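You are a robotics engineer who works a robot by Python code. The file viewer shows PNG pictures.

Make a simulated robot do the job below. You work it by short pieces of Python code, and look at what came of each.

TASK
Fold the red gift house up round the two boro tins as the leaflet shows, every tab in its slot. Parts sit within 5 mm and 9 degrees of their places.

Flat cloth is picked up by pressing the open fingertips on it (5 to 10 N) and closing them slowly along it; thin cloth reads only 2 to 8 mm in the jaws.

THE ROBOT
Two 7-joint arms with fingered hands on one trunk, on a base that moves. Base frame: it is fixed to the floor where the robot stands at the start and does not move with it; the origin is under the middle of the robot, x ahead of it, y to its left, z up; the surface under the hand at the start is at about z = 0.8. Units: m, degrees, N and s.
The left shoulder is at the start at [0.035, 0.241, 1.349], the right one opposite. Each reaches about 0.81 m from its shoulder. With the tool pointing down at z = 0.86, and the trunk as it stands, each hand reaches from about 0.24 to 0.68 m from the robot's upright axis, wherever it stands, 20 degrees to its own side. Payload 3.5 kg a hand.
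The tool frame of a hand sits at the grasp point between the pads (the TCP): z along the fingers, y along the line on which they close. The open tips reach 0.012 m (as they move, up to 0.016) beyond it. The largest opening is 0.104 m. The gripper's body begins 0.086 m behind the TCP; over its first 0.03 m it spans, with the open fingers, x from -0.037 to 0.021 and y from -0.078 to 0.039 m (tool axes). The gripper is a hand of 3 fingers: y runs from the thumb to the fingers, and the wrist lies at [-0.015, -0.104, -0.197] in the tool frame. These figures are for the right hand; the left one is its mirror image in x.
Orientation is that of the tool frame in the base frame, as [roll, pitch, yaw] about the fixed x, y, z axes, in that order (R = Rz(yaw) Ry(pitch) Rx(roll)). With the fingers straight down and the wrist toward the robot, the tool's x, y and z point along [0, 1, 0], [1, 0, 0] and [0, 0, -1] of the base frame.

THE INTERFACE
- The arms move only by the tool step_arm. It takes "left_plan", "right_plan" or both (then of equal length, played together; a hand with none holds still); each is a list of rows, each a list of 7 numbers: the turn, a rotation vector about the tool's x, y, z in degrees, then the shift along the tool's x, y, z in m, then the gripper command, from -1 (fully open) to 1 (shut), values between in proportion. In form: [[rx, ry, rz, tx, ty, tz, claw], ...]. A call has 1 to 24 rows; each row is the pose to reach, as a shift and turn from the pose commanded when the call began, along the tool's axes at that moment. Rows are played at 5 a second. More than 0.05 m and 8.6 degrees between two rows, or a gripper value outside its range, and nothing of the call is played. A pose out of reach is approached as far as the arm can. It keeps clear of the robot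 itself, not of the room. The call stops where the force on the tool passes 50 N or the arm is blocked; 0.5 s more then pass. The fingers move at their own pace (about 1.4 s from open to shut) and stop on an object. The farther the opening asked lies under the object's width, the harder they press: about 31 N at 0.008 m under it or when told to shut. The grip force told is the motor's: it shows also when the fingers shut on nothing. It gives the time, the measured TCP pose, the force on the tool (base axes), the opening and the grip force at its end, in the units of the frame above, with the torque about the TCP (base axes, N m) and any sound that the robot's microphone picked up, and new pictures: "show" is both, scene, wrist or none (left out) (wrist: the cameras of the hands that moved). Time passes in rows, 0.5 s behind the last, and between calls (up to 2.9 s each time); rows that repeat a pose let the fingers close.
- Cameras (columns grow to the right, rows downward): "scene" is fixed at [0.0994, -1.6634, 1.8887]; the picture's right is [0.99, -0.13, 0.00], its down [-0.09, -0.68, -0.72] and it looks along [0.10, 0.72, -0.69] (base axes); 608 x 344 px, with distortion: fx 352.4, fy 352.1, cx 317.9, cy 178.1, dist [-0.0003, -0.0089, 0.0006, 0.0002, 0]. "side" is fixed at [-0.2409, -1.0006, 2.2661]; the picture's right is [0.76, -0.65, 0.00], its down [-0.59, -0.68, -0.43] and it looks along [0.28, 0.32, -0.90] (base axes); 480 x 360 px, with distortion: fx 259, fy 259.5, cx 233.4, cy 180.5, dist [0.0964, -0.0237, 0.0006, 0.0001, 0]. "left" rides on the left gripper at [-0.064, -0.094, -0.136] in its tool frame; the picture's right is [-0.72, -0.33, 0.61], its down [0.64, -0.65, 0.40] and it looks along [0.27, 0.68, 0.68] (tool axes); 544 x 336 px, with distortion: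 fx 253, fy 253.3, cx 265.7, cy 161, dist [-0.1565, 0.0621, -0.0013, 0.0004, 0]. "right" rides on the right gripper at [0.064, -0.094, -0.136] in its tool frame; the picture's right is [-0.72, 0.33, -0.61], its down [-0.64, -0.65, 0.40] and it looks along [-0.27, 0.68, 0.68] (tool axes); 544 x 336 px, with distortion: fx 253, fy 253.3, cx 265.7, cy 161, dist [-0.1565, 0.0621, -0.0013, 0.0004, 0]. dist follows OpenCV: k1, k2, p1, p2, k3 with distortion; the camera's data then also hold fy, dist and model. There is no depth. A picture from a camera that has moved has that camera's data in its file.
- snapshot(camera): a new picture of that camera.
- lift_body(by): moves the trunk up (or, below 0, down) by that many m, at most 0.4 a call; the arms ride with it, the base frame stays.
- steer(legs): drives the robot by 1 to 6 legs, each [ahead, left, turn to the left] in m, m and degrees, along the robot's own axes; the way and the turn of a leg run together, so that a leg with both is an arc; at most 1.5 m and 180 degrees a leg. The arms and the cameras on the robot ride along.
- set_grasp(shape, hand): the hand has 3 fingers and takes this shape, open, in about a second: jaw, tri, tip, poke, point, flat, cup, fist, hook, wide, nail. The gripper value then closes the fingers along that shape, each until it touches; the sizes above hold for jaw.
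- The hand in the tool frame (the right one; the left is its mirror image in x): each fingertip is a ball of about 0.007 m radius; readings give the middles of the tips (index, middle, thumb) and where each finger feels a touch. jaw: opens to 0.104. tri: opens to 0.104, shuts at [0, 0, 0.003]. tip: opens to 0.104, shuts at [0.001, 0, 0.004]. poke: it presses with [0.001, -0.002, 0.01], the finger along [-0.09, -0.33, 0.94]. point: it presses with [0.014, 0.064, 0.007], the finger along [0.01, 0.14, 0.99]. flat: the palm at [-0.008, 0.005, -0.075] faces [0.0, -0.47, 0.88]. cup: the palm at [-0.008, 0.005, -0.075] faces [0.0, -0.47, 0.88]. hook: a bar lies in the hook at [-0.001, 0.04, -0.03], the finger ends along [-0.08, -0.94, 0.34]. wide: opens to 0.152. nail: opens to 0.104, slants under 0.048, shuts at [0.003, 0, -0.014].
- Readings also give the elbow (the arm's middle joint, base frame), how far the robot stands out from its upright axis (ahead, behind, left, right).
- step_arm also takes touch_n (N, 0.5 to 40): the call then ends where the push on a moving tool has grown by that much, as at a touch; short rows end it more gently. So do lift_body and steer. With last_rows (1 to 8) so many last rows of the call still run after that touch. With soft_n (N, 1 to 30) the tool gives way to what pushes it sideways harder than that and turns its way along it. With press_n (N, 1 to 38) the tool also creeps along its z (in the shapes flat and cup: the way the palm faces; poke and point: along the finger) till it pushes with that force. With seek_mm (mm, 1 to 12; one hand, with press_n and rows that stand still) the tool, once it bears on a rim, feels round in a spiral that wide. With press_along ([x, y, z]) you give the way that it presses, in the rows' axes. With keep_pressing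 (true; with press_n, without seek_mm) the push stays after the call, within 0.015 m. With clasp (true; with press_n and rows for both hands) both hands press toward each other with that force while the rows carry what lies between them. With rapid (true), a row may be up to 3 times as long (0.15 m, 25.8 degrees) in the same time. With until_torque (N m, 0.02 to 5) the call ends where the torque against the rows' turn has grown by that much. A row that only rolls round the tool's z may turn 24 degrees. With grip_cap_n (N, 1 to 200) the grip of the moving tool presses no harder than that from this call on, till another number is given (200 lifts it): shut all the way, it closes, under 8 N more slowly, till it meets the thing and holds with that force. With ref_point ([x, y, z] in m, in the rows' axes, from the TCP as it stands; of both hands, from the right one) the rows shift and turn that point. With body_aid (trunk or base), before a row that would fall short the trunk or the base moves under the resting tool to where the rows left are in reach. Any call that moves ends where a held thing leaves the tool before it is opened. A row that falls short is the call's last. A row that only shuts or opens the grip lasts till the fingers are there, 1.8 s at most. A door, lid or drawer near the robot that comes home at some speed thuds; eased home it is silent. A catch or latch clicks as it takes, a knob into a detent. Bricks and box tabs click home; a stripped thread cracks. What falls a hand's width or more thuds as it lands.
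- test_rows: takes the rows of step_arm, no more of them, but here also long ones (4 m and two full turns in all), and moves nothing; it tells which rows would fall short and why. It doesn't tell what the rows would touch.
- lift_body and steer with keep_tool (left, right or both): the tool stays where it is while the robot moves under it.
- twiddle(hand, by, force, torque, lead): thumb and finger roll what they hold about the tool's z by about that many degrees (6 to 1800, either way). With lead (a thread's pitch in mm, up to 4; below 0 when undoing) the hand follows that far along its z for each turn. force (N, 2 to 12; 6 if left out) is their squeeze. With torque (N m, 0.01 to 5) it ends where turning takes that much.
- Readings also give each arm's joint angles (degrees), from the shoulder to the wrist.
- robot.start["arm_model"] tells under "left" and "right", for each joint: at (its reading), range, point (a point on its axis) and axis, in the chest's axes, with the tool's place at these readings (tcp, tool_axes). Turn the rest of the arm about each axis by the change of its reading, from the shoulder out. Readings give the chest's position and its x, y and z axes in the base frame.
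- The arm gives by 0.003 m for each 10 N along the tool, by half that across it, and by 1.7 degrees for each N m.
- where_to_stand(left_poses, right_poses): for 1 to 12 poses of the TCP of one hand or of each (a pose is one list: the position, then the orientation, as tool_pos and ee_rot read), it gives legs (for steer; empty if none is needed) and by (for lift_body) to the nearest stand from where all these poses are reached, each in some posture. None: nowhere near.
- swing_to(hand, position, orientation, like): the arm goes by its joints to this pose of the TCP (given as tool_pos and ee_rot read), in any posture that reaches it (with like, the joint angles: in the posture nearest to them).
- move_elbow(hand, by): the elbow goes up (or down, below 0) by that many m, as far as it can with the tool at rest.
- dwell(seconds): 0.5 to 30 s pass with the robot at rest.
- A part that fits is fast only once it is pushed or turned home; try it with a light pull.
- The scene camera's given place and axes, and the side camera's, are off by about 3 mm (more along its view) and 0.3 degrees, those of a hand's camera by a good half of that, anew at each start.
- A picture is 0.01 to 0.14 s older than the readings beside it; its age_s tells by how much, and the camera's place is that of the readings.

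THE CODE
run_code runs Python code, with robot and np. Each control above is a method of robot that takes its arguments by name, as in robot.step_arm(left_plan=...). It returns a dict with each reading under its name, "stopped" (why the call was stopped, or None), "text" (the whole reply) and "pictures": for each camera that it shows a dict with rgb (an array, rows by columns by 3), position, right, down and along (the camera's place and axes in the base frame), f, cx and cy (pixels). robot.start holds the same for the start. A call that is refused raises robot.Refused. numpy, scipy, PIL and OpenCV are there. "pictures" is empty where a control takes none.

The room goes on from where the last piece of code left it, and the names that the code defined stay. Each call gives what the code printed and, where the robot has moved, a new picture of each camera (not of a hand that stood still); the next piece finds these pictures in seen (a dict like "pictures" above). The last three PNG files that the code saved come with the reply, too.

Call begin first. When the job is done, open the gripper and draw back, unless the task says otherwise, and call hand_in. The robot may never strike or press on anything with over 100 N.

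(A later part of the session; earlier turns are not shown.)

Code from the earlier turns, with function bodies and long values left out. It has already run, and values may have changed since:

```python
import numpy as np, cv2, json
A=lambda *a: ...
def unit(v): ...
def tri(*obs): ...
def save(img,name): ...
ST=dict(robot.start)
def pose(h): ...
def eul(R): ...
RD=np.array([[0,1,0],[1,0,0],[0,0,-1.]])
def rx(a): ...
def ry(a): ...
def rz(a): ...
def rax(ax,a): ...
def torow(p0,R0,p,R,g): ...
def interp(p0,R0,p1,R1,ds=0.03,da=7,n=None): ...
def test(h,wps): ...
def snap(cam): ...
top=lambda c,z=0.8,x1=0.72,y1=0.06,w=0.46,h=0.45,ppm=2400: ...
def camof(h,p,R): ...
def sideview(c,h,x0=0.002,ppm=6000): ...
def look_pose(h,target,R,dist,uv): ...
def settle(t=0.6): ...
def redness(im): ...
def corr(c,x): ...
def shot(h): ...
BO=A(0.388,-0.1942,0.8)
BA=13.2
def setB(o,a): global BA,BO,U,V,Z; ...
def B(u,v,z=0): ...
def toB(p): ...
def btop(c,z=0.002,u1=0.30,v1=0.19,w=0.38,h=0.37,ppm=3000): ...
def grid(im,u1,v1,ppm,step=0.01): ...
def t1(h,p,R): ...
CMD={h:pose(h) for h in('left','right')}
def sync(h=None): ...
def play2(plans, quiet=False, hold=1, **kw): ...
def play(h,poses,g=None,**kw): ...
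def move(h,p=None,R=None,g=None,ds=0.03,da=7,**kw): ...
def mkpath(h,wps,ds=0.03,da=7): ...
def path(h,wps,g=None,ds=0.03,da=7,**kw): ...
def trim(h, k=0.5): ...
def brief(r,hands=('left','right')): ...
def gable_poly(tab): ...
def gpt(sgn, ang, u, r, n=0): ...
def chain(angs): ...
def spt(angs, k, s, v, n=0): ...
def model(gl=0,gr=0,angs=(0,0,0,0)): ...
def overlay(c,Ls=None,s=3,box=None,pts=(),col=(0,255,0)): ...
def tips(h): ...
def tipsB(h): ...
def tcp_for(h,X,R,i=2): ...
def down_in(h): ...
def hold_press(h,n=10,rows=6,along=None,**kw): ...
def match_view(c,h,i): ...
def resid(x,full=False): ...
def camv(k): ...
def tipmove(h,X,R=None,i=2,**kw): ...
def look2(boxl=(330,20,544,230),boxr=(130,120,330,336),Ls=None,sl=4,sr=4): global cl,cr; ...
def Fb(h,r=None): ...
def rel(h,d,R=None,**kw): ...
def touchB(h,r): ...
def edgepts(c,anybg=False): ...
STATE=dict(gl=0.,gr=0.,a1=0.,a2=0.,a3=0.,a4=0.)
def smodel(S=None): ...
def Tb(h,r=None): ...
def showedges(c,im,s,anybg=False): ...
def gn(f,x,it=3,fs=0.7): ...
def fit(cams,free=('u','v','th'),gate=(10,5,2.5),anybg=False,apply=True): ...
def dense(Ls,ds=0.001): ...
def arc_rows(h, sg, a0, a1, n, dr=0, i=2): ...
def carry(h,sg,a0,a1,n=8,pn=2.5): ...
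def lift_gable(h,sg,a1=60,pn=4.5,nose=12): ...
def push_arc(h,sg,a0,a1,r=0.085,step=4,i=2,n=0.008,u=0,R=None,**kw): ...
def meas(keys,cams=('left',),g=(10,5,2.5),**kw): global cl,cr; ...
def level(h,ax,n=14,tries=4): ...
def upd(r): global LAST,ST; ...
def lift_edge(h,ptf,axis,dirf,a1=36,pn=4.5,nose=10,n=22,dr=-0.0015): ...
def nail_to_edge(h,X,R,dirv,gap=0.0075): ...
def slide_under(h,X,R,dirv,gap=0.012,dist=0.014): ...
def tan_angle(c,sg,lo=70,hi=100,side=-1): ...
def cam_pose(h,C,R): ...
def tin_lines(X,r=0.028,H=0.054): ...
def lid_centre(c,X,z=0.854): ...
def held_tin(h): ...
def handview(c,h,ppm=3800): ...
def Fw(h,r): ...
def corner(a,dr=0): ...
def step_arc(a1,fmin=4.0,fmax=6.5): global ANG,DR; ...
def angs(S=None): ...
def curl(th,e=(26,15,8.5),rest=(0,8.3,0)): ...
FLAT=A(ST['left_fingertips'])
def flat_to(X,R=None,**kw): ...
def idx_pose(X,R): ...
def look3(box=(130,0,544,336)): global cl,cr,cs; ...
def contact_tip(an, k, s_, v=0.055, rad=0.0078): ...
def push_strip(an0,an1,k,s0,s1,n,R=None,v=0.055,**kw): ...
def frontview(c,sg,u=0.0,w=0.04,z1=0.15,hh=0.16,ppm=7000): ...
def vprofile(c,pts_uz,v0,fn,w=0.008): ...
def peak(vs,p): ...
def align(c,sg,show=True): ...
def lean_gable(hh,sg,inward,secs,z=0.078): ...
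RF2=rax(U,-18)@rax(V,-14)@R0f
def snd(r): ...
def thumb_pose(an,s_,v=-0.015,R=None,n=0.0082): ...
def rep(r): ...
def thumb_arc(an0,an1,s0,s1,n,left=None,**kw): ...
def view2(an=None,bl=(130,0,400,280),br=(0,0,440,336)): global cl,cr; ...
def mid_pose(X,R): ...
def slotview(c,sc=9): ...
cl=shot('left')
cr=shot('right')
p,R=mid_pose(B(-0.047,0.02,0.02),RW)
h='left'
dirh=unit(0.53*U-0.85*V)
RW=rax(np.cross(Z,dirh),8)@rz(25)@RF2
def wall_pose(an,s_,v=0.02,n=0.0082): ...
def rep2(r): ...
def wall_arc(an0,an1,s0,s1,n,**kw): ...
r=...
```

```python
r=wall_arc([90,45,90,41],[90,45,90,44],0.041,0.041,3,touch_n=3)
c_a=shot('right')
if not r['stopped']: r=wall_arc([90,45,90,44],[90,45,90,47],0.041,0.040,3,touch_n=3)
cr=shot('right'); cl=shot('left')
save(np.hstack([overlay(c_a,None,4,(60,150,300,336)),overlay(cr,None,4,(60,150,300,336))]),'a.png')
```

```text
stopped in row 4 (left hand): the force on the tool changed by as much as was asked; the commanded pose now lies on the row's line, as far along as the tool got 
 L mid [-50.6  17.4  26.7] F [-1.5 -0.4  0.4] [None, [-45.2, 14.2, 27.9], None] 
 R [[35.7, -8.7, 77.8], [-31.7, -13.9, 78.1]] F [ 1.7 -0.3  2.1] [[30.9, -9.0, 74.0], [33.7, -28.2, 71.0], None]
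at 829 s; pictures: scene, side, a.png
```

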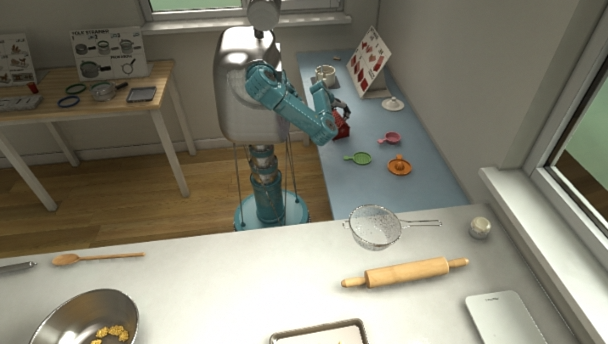

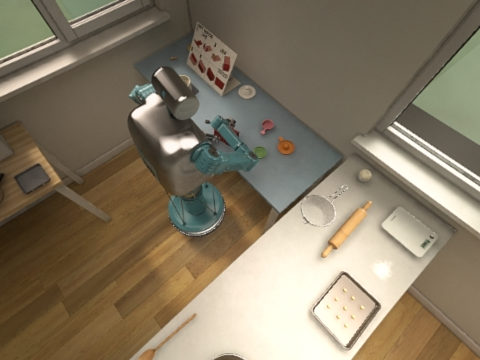

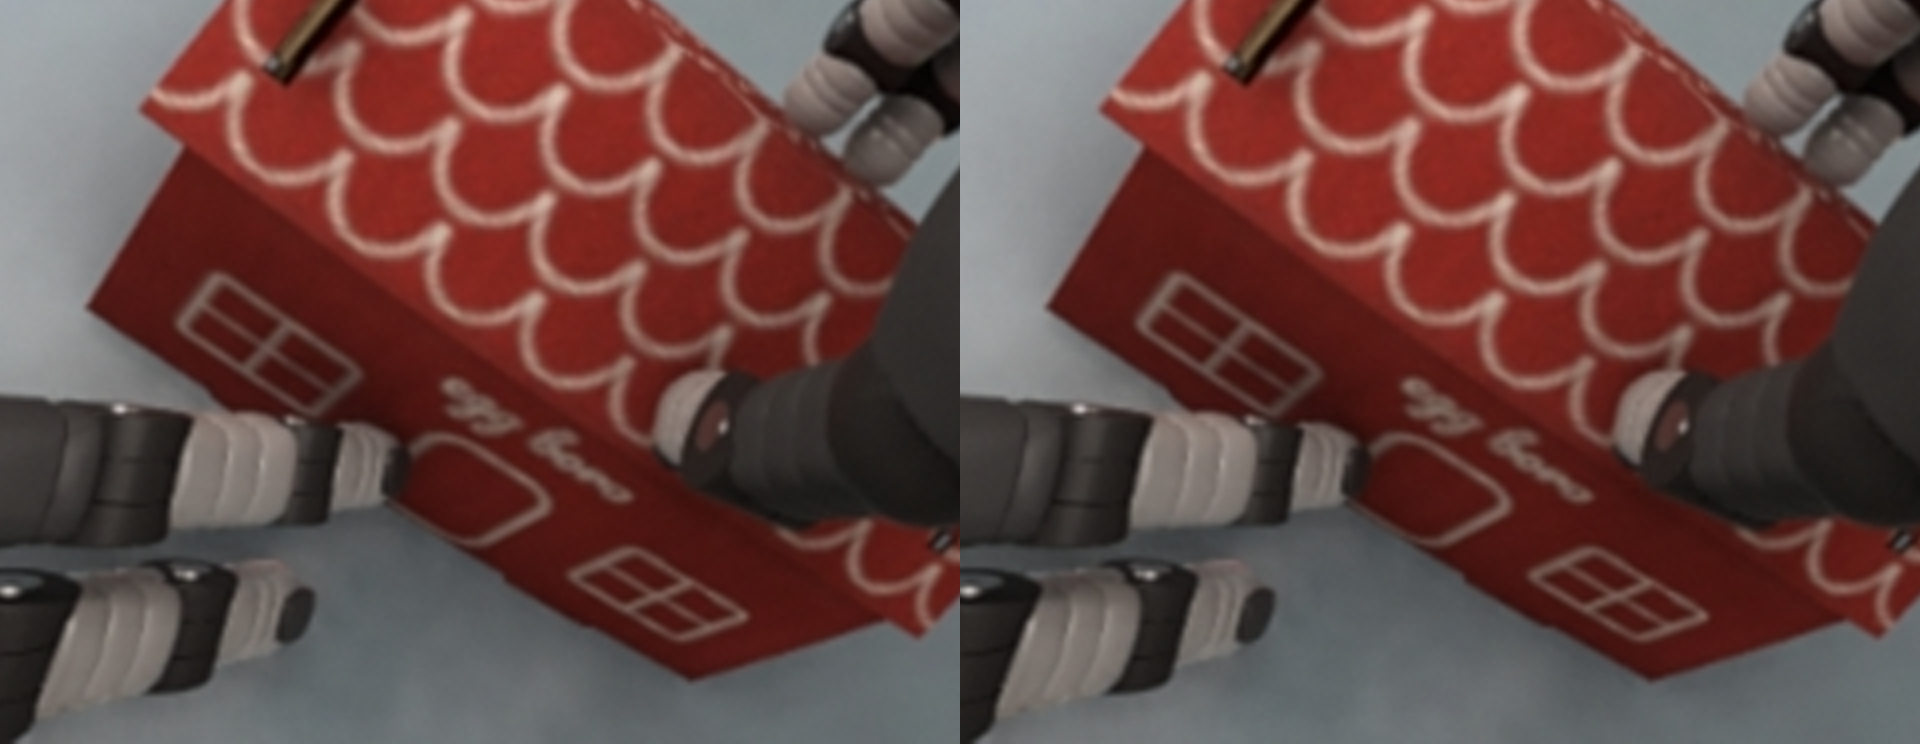

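```python
h='left'
print(toB(CMD[h][0]+RW@FLAT[1]))
r=move(h,*mid_pose(B(-0.064,0.018,0.024),RW),ds=0.002,quiet=True,hold=3); rep2(r)
c_a=shot('right')
r=move(h,*mid_pose(B(-0.068,0.012,0.0125),RW),ds=0.002,quiet=True,hold=3); rep2(r); print(tipsB(h))
cr=shot('right'); cl=shot('left')
save(np.hstack([overlay(c_a,None,4,(60,150,300,336)),overlay(cr,None,4,(60,150,300,336))]),'a.png')
```

```text
[-0.0511  0.0206  0.0239]
None 
 L mid [-61.4  18.7  23.6] F [-0.2  0.   0.3] [] 
 R [[35.6, -8.6, 77.7], [-31.8, -13.8, 78.2]] F [ 1.7 -0.5  1.6] [[31.9, -9.2, 74.6], [33.5, -29.5, 70.8], None]
None 
 L mid [-67.2  12.5  12.4] F [-0.2  0.2  0.2] [None, [-62.0, 12.6, 9.4], None] 
 R [[35.6, -8.6, 77.7], [-31.8, -13.8, 78.2]] F [ 1.2 -0.4  1.8] [[30.8, -9.1, 74.1], [33.6, -28.7, 71.9], None]
[[ -93.2   11.9   10.9]
 [ -67.2   12.5   12.4]
 [-139.3   36.2   18.7]]
at 833 s; pictures: scene, left, side, a.png
```

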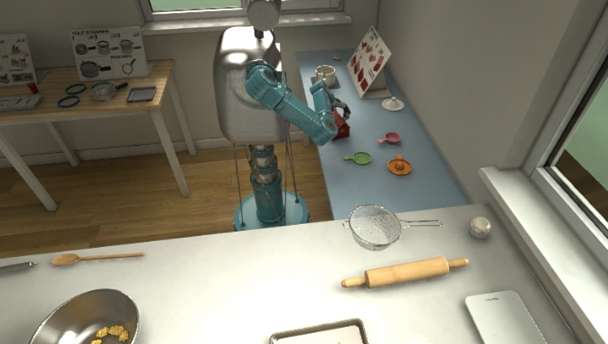

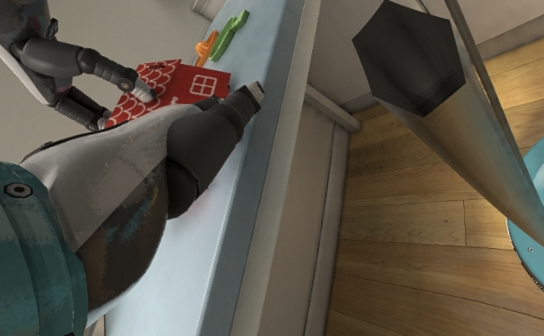

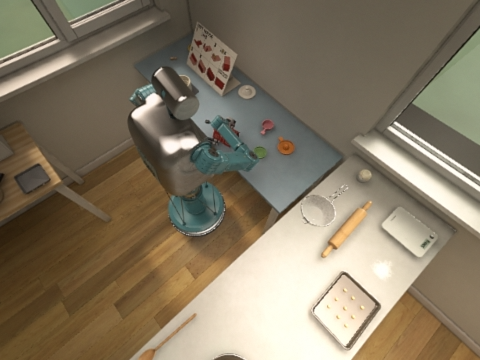

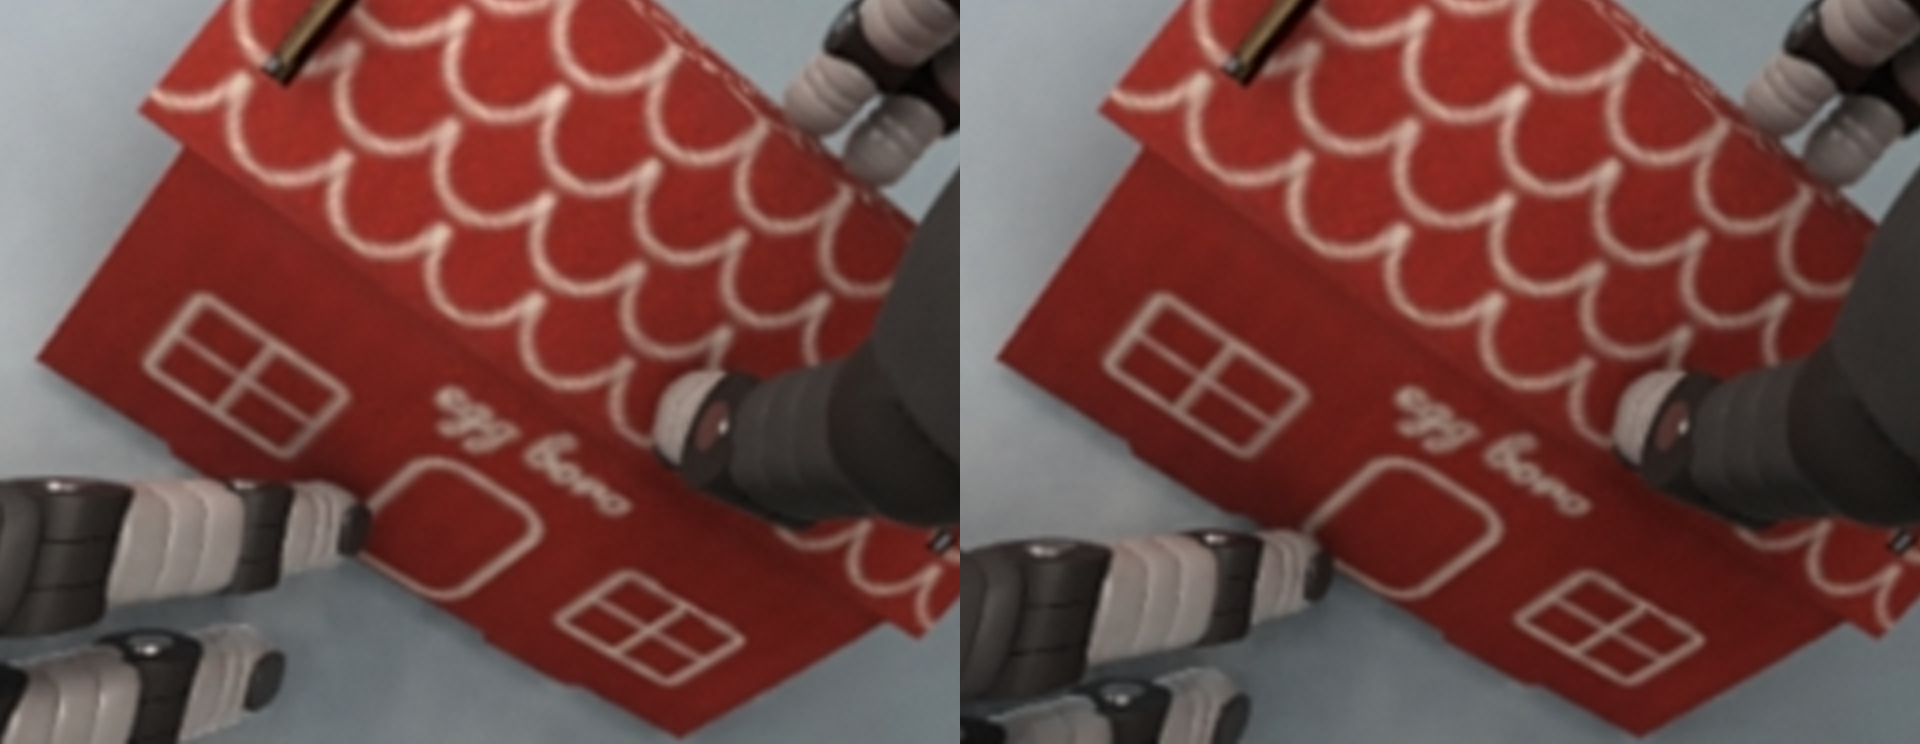

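```python
print([k for k in ST.keys()])
RW=rz(-15)@RW
r=move(h,*mid_pose(B(-0.071,0.014,0.0135),RW),ds=0.004,da=3,quiet=True,hold=3); rep2(r); print(tipsB(h), toB(shot('left')['position']))
view2([90,45,90,23],bl=(150,0,544,336),br=(0,60,440,336))
```

```text
['stopped', 'text', 'time', 'left_tool_pos', 'left_ee_rot', 'left_contact_force', 'left_wrist_torque', 'left_gripper_width', 'left_grip_force', 'left_shape', 'left_fingertips', 'left_joint angles', 'left_elbow', 'right_tool_pos', 'right_ee_rot', 'right_contact_force', 'right_wrist_torque', 'right_gripper_width', 'right_grip_force', 'right_shape', 'right_fingertips', 'right_joint angles', 'right_elbow', 'trunk travel left (down, up)', 'robot x, y, heading', 'stands out', 'chest position', 'chest axes', 'pictures', 'arm_model', "left joints allow a turn about the tool's z of", "right joints allow a turn about the tool's z of", 'taken', 'stopped in row 6 (left hand)', 'left_still pressing with', 'stopped in row 9 (right hand)', 'stopped in row 6 (right hand)', 'stopped in row 7 (right hand)', 'stopped in row 8 (right hand)', 'right_still pressing with', 'stopped in row 7 (left hand)', 'right hand out of reach, approached as far as the arm can', 'stopped in row 5 (left hand)', 'stopped in row 11 (right hand)', 'stopped in row 10 (right hand)', 'stopped in row 9 (left hand)', 'left hand out of reach, approached as far as the arm can', 'stopped in row 5 (right hand)', 'stopped in row 4 (left hand)']
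None 
 L mid [-69.4  12.9  11.3] F [-0.   0.3  0.1] [] 
 R [[35.5, -8.5, 77.7], [-31.9, -13.8, 78.2]] F [ 0.4 -0.7  1.7] [[30.5, -9.6, 74.3], [32.9, -29.8, 71.2], [-26.8, -14.6, 73.7]]
[[ -94.    19.4   10.6]
 [ -69.4   12.9   11.3]
 [-132.4   54.7   18.4]] [-0.2023  0.207   0.0719]
at 835 s; pictures: scene, left, side
```

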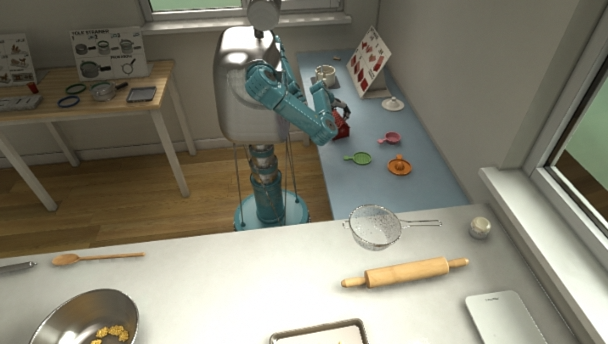

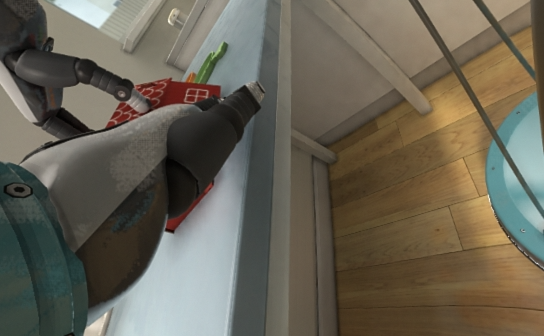

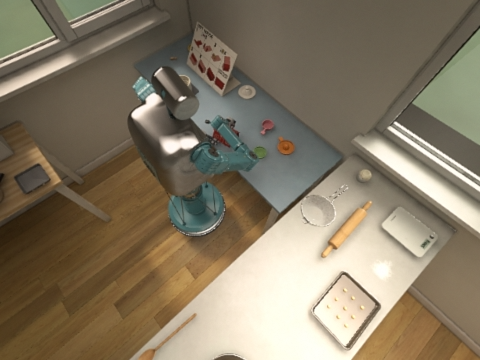

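```python
r=rel('right',(-0.002,0,0.0),g=-0.15,ds=0.001,quiet=True,hold=4); rep2(r)
ims=[overlay(shot('right'),None,3,(60,120,300,336))]
for X in [B(-0.062,0.013,0.0145),B(-0.056,0.013,0.015),B(-0.053,0.013,0.016)]:
    r=move('left',*mid_pose(X,RW),ds=0.001,quiet=True,hold=3); rep2(r)
    if np.linalg.norm(Fb('left',r))>5: break
ims.append(overlay(shot('right'),None,3,(60,120,300,336)))
save(np.hstack(ims),'b.png')
```

```text
None 
 L mid [-70.5  11.   13.1] F [ 0.1 -0.1  0.2] [None, [-64.3, 11.4, 11.3], None] 
 R [[36.7, -8.4, 77.9], [-37.5, -13.2, 78.2]] F [0.9 0.  0.5] [[33.4, -7.9, 74.4], [33.1, -25.4, 74.6], None]
None 
 L mid [-60.8  14.4  13. ] F [-0.9 -0.2  0.1] [None, [-55.2, 13.7, 12.2], None] 
 R [[36.6, -8.2, 77.9], [-37.6, -13.0, 78.2]] F [0.4 0.3 0.5] [None, [31.3, -25.4, 73.7], None]
None 
 L mid [-54.7  11.6  14.6] F [-1.1  0.2  0.4] [None, [-49.2, 11.8, 12.1], None] 
 R [[36.7, -8.3, 77.9], [-37.5, -13.1, 78.2]] F [ 0.6 -0.   1. ] [[32.5, -8.5, 74.3], [33.3, -25.3, 74.1], None]
None 
 L mid [-52.4  11.4  14.4] F [-1.1 -0.2 -0.3] [None, [-46.0, 13.4, 13.1], None] 
 R [[36.7, -8.2, 78.2], [-37.5, -13.0, 78.5]] F [1.1 0.1 1.1] [[33.1, -7.7, 73.4], [32.3, -25.1, 74.1], None]
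at 845 s; pictures: scene, right, left, side, b.png
```

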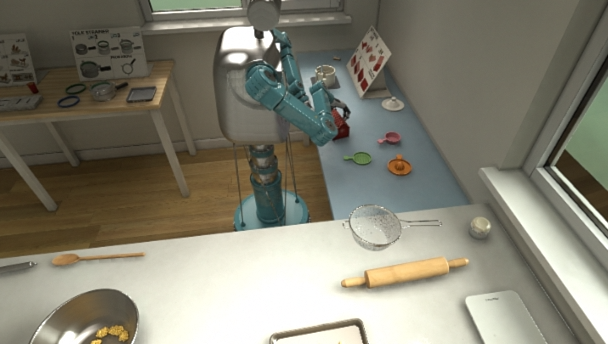

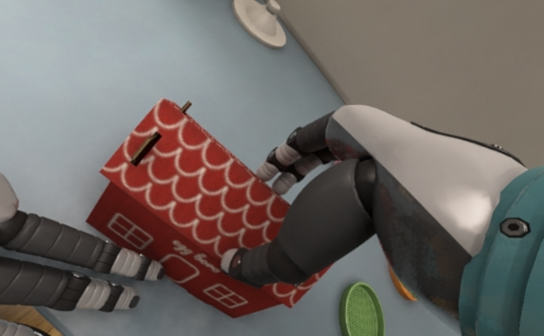

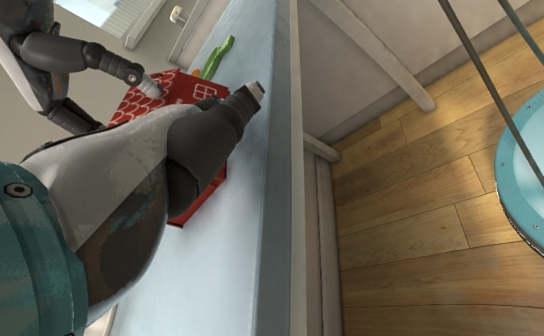

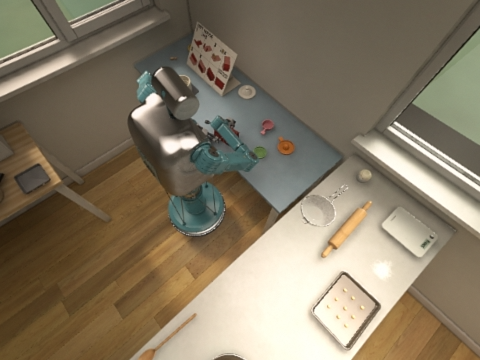

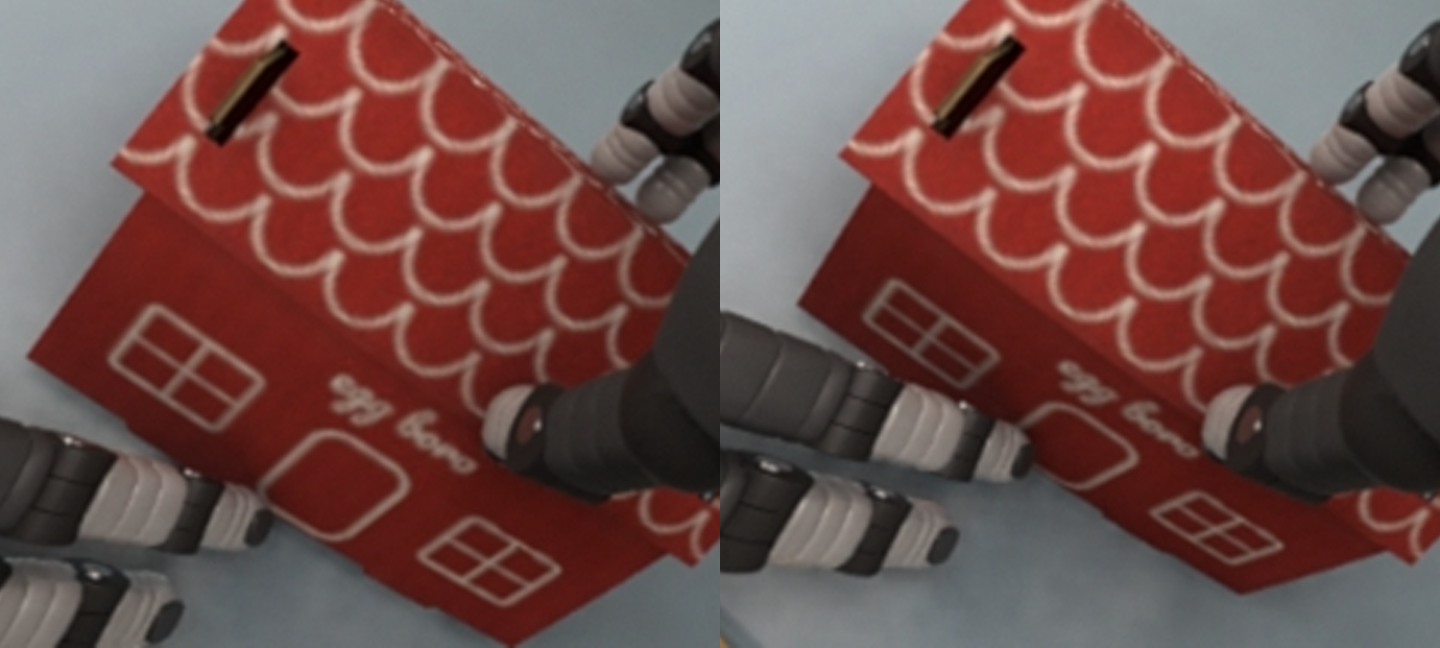

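```python
cl=shot('left'); cr=shot('right')
STATE.update(a1=90.,a2=45.,a3=90.,a4=34.)
setB(BO+0.003*U,BA)
fit([cl,cr],('u','v','th','a4'),gate=(6,3,2))
a=overlay(cl,smodel(),5,(100,50,270,240)); b=overlay(cr,smodel(),4,(70,85,340,325)); H=max(a.shape[0],b.shape[0])
save(np.hstack([np.pad(x,((0,H-x.shape[0]),(0,0),(0,0))) for x in(a,b)]),'a.png')
print(tipsB('right'),tipsB('left'))
```

```text
fit {'u': -0.62, 'v': -0.5, 'th': -2.45, 'a4': -1.99} n [49, 138] / [50, 138] rms 0.63 BO [ 0.3914 -0.1943  0.8   ] BA 12.4 {'gl': 90.0, 'gr': 90.0, 'a1': 90.0, 'a2': 45.0, 'a3': 90.0, 'a4': 32.0}
[[ 34.6  -6.2  78.2]
 [ 35.2 -22.8  78.8]
 [-39.3 -14.2  78.5]] [[ -79.6   15.9   13.3]
 [ -55.2    9.6   14.4]
 [-119.5   49.5   20.9]]
at 845 s; pictures: a.png
```

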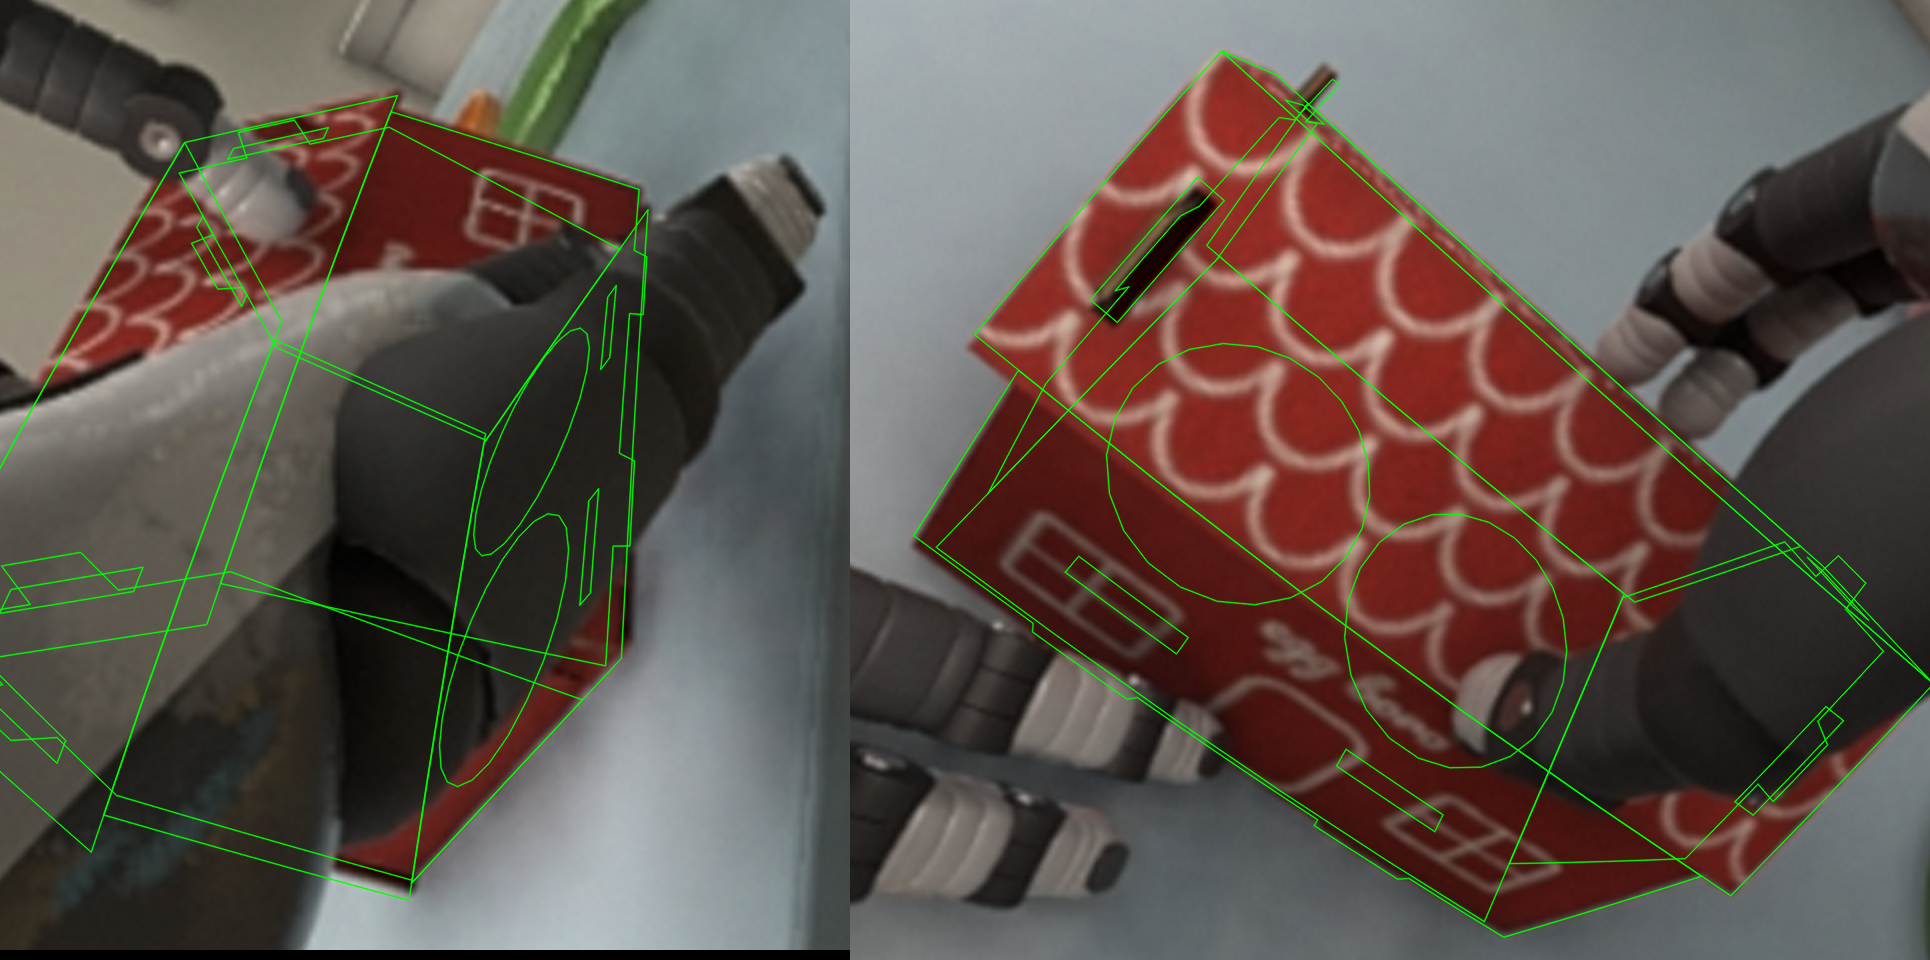

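```python
r=move('left',*mid_pose(B(-0.068,0.010,0.014),RW),ds=0.003,quiet=True,hold=1)
r=move('left',*mid_pose(B(-0.070,-0.012,0.0135),RW),ds=0.004,quiet=True,hold=2)
r=move('left',*mid_pose(B(-0.056,-0.012,0.014),RW),ds=0.002,quiet=True,hold=3); rep2(r)
ims=[overlay(shot('right'),None,2.6,(60,90,340,336))]
for i in range(7):
    r=rel('left',(0.0018,0,0.0002),ds=0.0009,quiet=True,hold=3); rep2(r)
    if i==3: ims.append(overlay(shot('right'),None,2.6,(60,90,340,336)))
    if np.linalg.norm(Fb('left',r))>6.5: break
ims.append(overlay(shot('right'),None,2.6,(60,90,340,336)))
save(np.hstack(ims),'b.png')
```

```text
None 
 L mid [-55.2 -12.6  13.4] F [-1.4  0.1  0.5] [None, [-49.6, -13.4, 11.4], None] 
 R [[34.5, -7.0, 78.9], [-39.4, -14.3, 78.3]] F [ 0.9 -0.   1. ] [[31.1, -6.7, 74.0], [32.0, -24.1, 73.8], None]
None 
 L mid [-54.3 -12.9  14.5] F [-2.1  0.5  0.4] [None, [-48.0, -13.0, 11.9], None] 
 R [[34.7, -7.0, 79.2], [-39.2, -14.4, 78.5]] F [1.3 0.2 1.6] [[30.4, -6.6, 74.3], [32.3, -22.1, 71.6], None]
None 
 L mid [-54.2 -13.   14.1] F [-3.5  0.2  1. ] [None, [-48.6, -14.2, 13.9], None] 
 R [[34.1, -8.2, 78.6], [-40.7, -15.8, 78.4]] F [ 2.  -0.4  2.1] [[29.9, -7.8, 75.0], [32.3, -24.3, 71.7], None]
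None 
 L mid [-51.2 -13.2  14.8] F [-4.2 -0.2 -0.1] [None, [-47.1, -15.4, 14.8], None] 
 R [[34.6, -8.4, 79.7], [-40.2, -15.6, 78.6]] F [3.6 0.2 2. ] [[30.4, -7.9, 75.1], [34.2, -24.8, 72.1], None]
None 
 L mid [-51.  -12.9  14.4] F [-5.3  0.4  1.1] [None, [-46.8, -15.4, 14.6], None] 
 R [[33.9, -7.8, 81.3], [-40.5, -14.5, 79.8]] F [ 4.3 -0.2  2.7] [[30.3, -8.0, 76.1], [33.2, -22.3, 72.4], None]
None 
 L mid [-52.3 -14.7  15.4] F [-6.3  0.   1.8] [None, [-45.8, -17.2, 15.1], None] 
 R [[34.6, -6.5, 80.5], [-40.5, -14.5, 80.0]] F [ 4.  -0.4  2.4] [[29.9, -7.2, 75.8], [33.2, -23.2, 73.0], None]
at 859 s; pictures: scene, left, side
```

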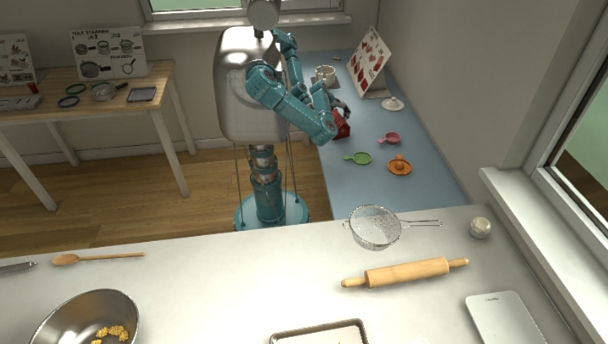

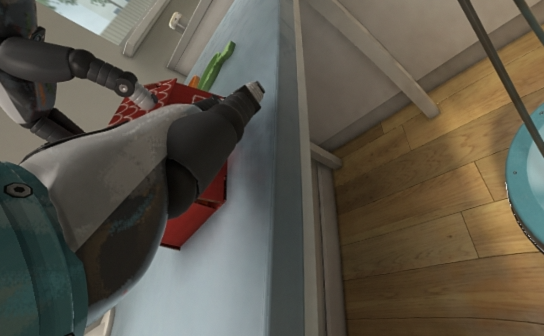

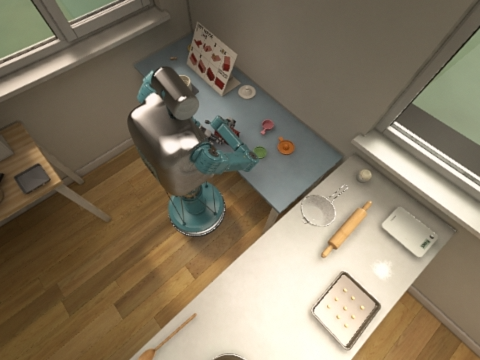

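```python
cl=shot('left'); cr=shot('right')
a=overlay(cl,None,9,(150,150,250,255)); b=overlay(cr,None,3.9,(70,85,320,327)); H=max(a.shape[0],b.shape[0])
save(np.hstack([np.pad(x,((0,H-x.shape[0]),(0,0),(0,0))) for x in(a,b)]),'c1.png')
```

```text
at 859 s; pictures: c1.png
```

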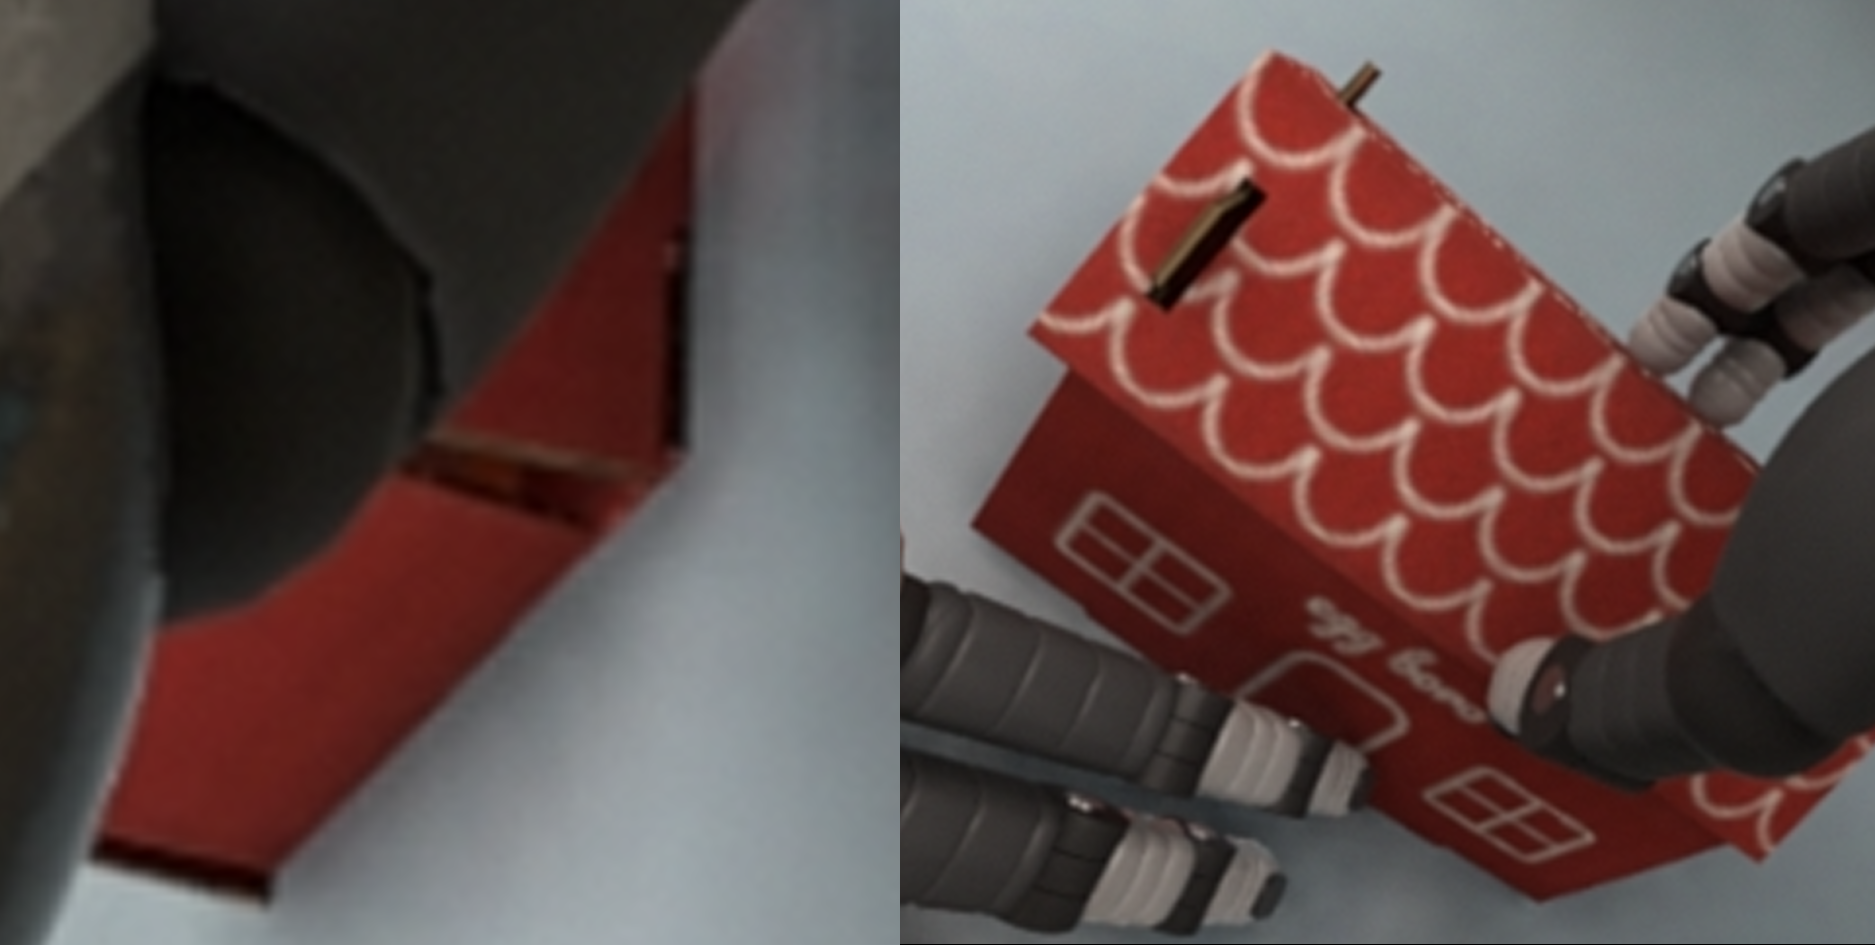

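```python
r=move('left',*mid_pose(B(-0.078,-0.010,0.0135),RW),ds=0.002,quiet=True,hold=2); rep2(r)
r=path('left',[mid_pose(B(-0.09,0.0,0.03),RW),mid_pose(B(-0.085,0.11,0.05),RW),mid_pose(B(0.02,0.13,0.09),RF2)],ds=0.015,quiet=True,hold=2)
ims=[overlay(shot('left'),None,3.6,(220,20,390,200))]
for i in range(2):
    r=rel('right',(0,0,0.004),ds=0.001,quiet=True,hold=3); rep2(r); ims.append(overlay(shot('left'),None,3.6,(220,20,390,200)))
save(np.hstack(ims),'c2.png')
```

```text
None 
 L mid [-76.6 -10.5  11.6] F [-0.3  0.1 -0.2] [] 
 R [[33.3, -8.4, 78.2], [-41.2, -15.0, 78.5]] F [ 0.2 -0.2  1.6] [[29.4, -8.1, 72.2], [28.1, -24.3, 73.2], None]
None 
 L mid [ 20.2 130.   87.2] F [-0.2 -0.2 -0.1] [] 
 R [[28.1, -7.2, 82.0], [-37.8, -13.7, 83.2]] F [-0.1 -0.2  0.5] [[23.1, -6.4, 77.4], None, [-33.6, -14.9, 77.6]]
None 
 L mid [ 20.1 129.9  87.2] F [-0.2 -0.1  0.2] [] 
 R [[34.7, -7.8, 85.9], [-42.4, -15.7, 86.6]] F [-0.  -0.   0.2] [None, None, [-39.2, -16.1, 79.9]]
at 870 s; pictures: scene, right, left, side, c2.png
```

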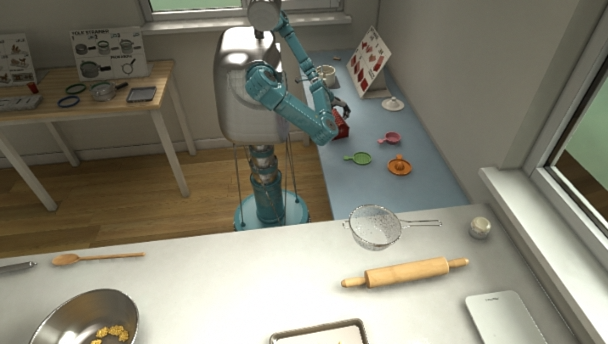

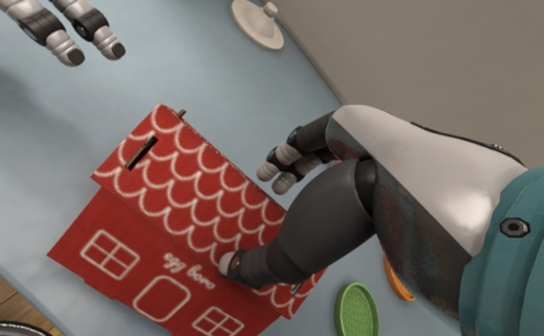

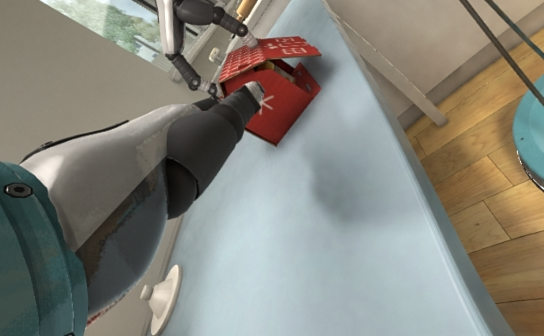

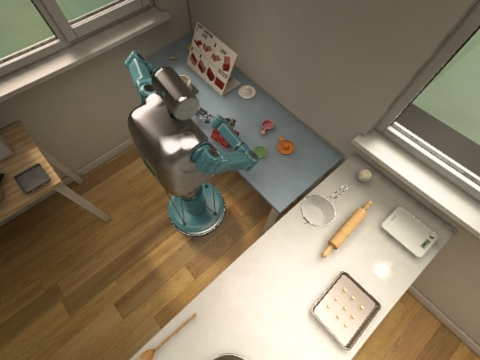

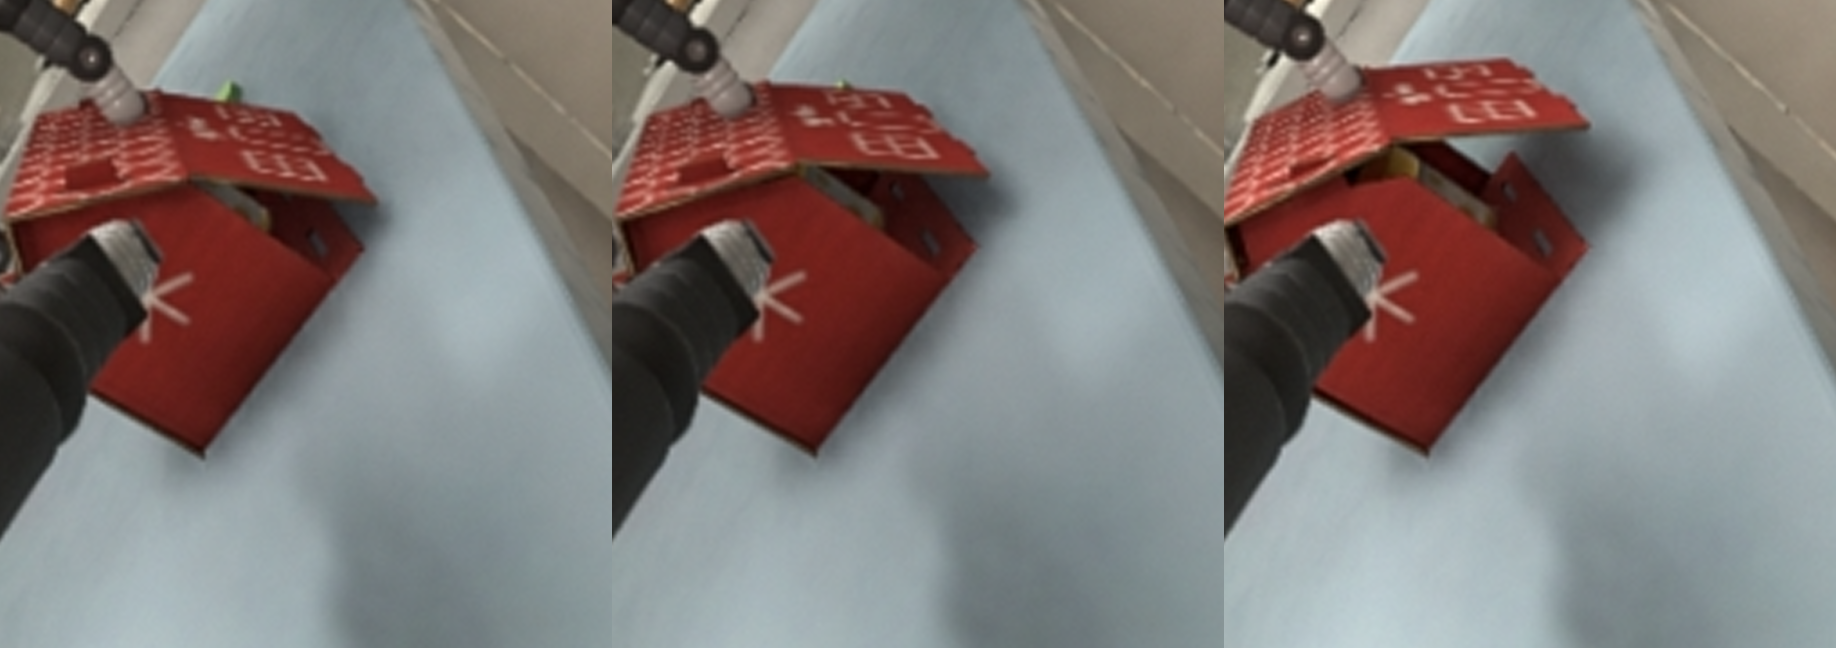

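```python
cl=shot('left'); cr=shot('right')
STATE.update(a1=89.,a2=43.,a3=83.,a4=23.)
setB(BO+0.001*U,BA)
fit([cl,cr],('u','v','th','a1','a2','a3','a4'),gate=(7,4,2))
a=overlay(cl,smodel(),5,(190,10,370,180)); b=overlay(cr,smodel(),3.4,(40,85,340,336)); H=max(a.shape[0],b.shape[0])
save(np.hstack([np.pad(x,((0,H-x.shape[0]),(0,0),(0,0))) for x in(a,b)]),'c3.png')
print(tipsB('right'))
for tilt in (25,33):
    R=rax(V,tilt)@rz(BA)@RD; print(tilt, R[:,2]@U, R[:,1]@Z); t1('right',B(0.005,-0.012,0.06),R)
```

```text
fit {'u': -2.57, 'v': 0.84, 'th': -0.5, 'a1': 0.88, 'a2': 1.2, 'a3': -4.34, 'a4': -4.62} n [146, 123] / [152, 123] rms 0.67 BO [ 0.3897 -0.1938  0.8   ] BA 11.9 {'gl': 90.0, 'gr': 90.0, 'a1': 89.9, 'a2': 44.2, 'a3': 78.7, 'a4': 18.4}
[[ 36.4  -8.4  85.9]
 [ 36.4 -25.6  86.5]
 [-40.7 -16.9  86.6]]
25 -0.42261826174069955 -0.4226182617406995
right [ 0.397 -0.205  0.86 ] [-155.    0.  102.] every row is in reach
33 -0.5446390350150272 -0.5446390350150272
right [ 0.397 -0.205  0.86 ] [-147.    0.  102.] every row is in reach
at 870 s; pictures: scene, side, c3.png
```

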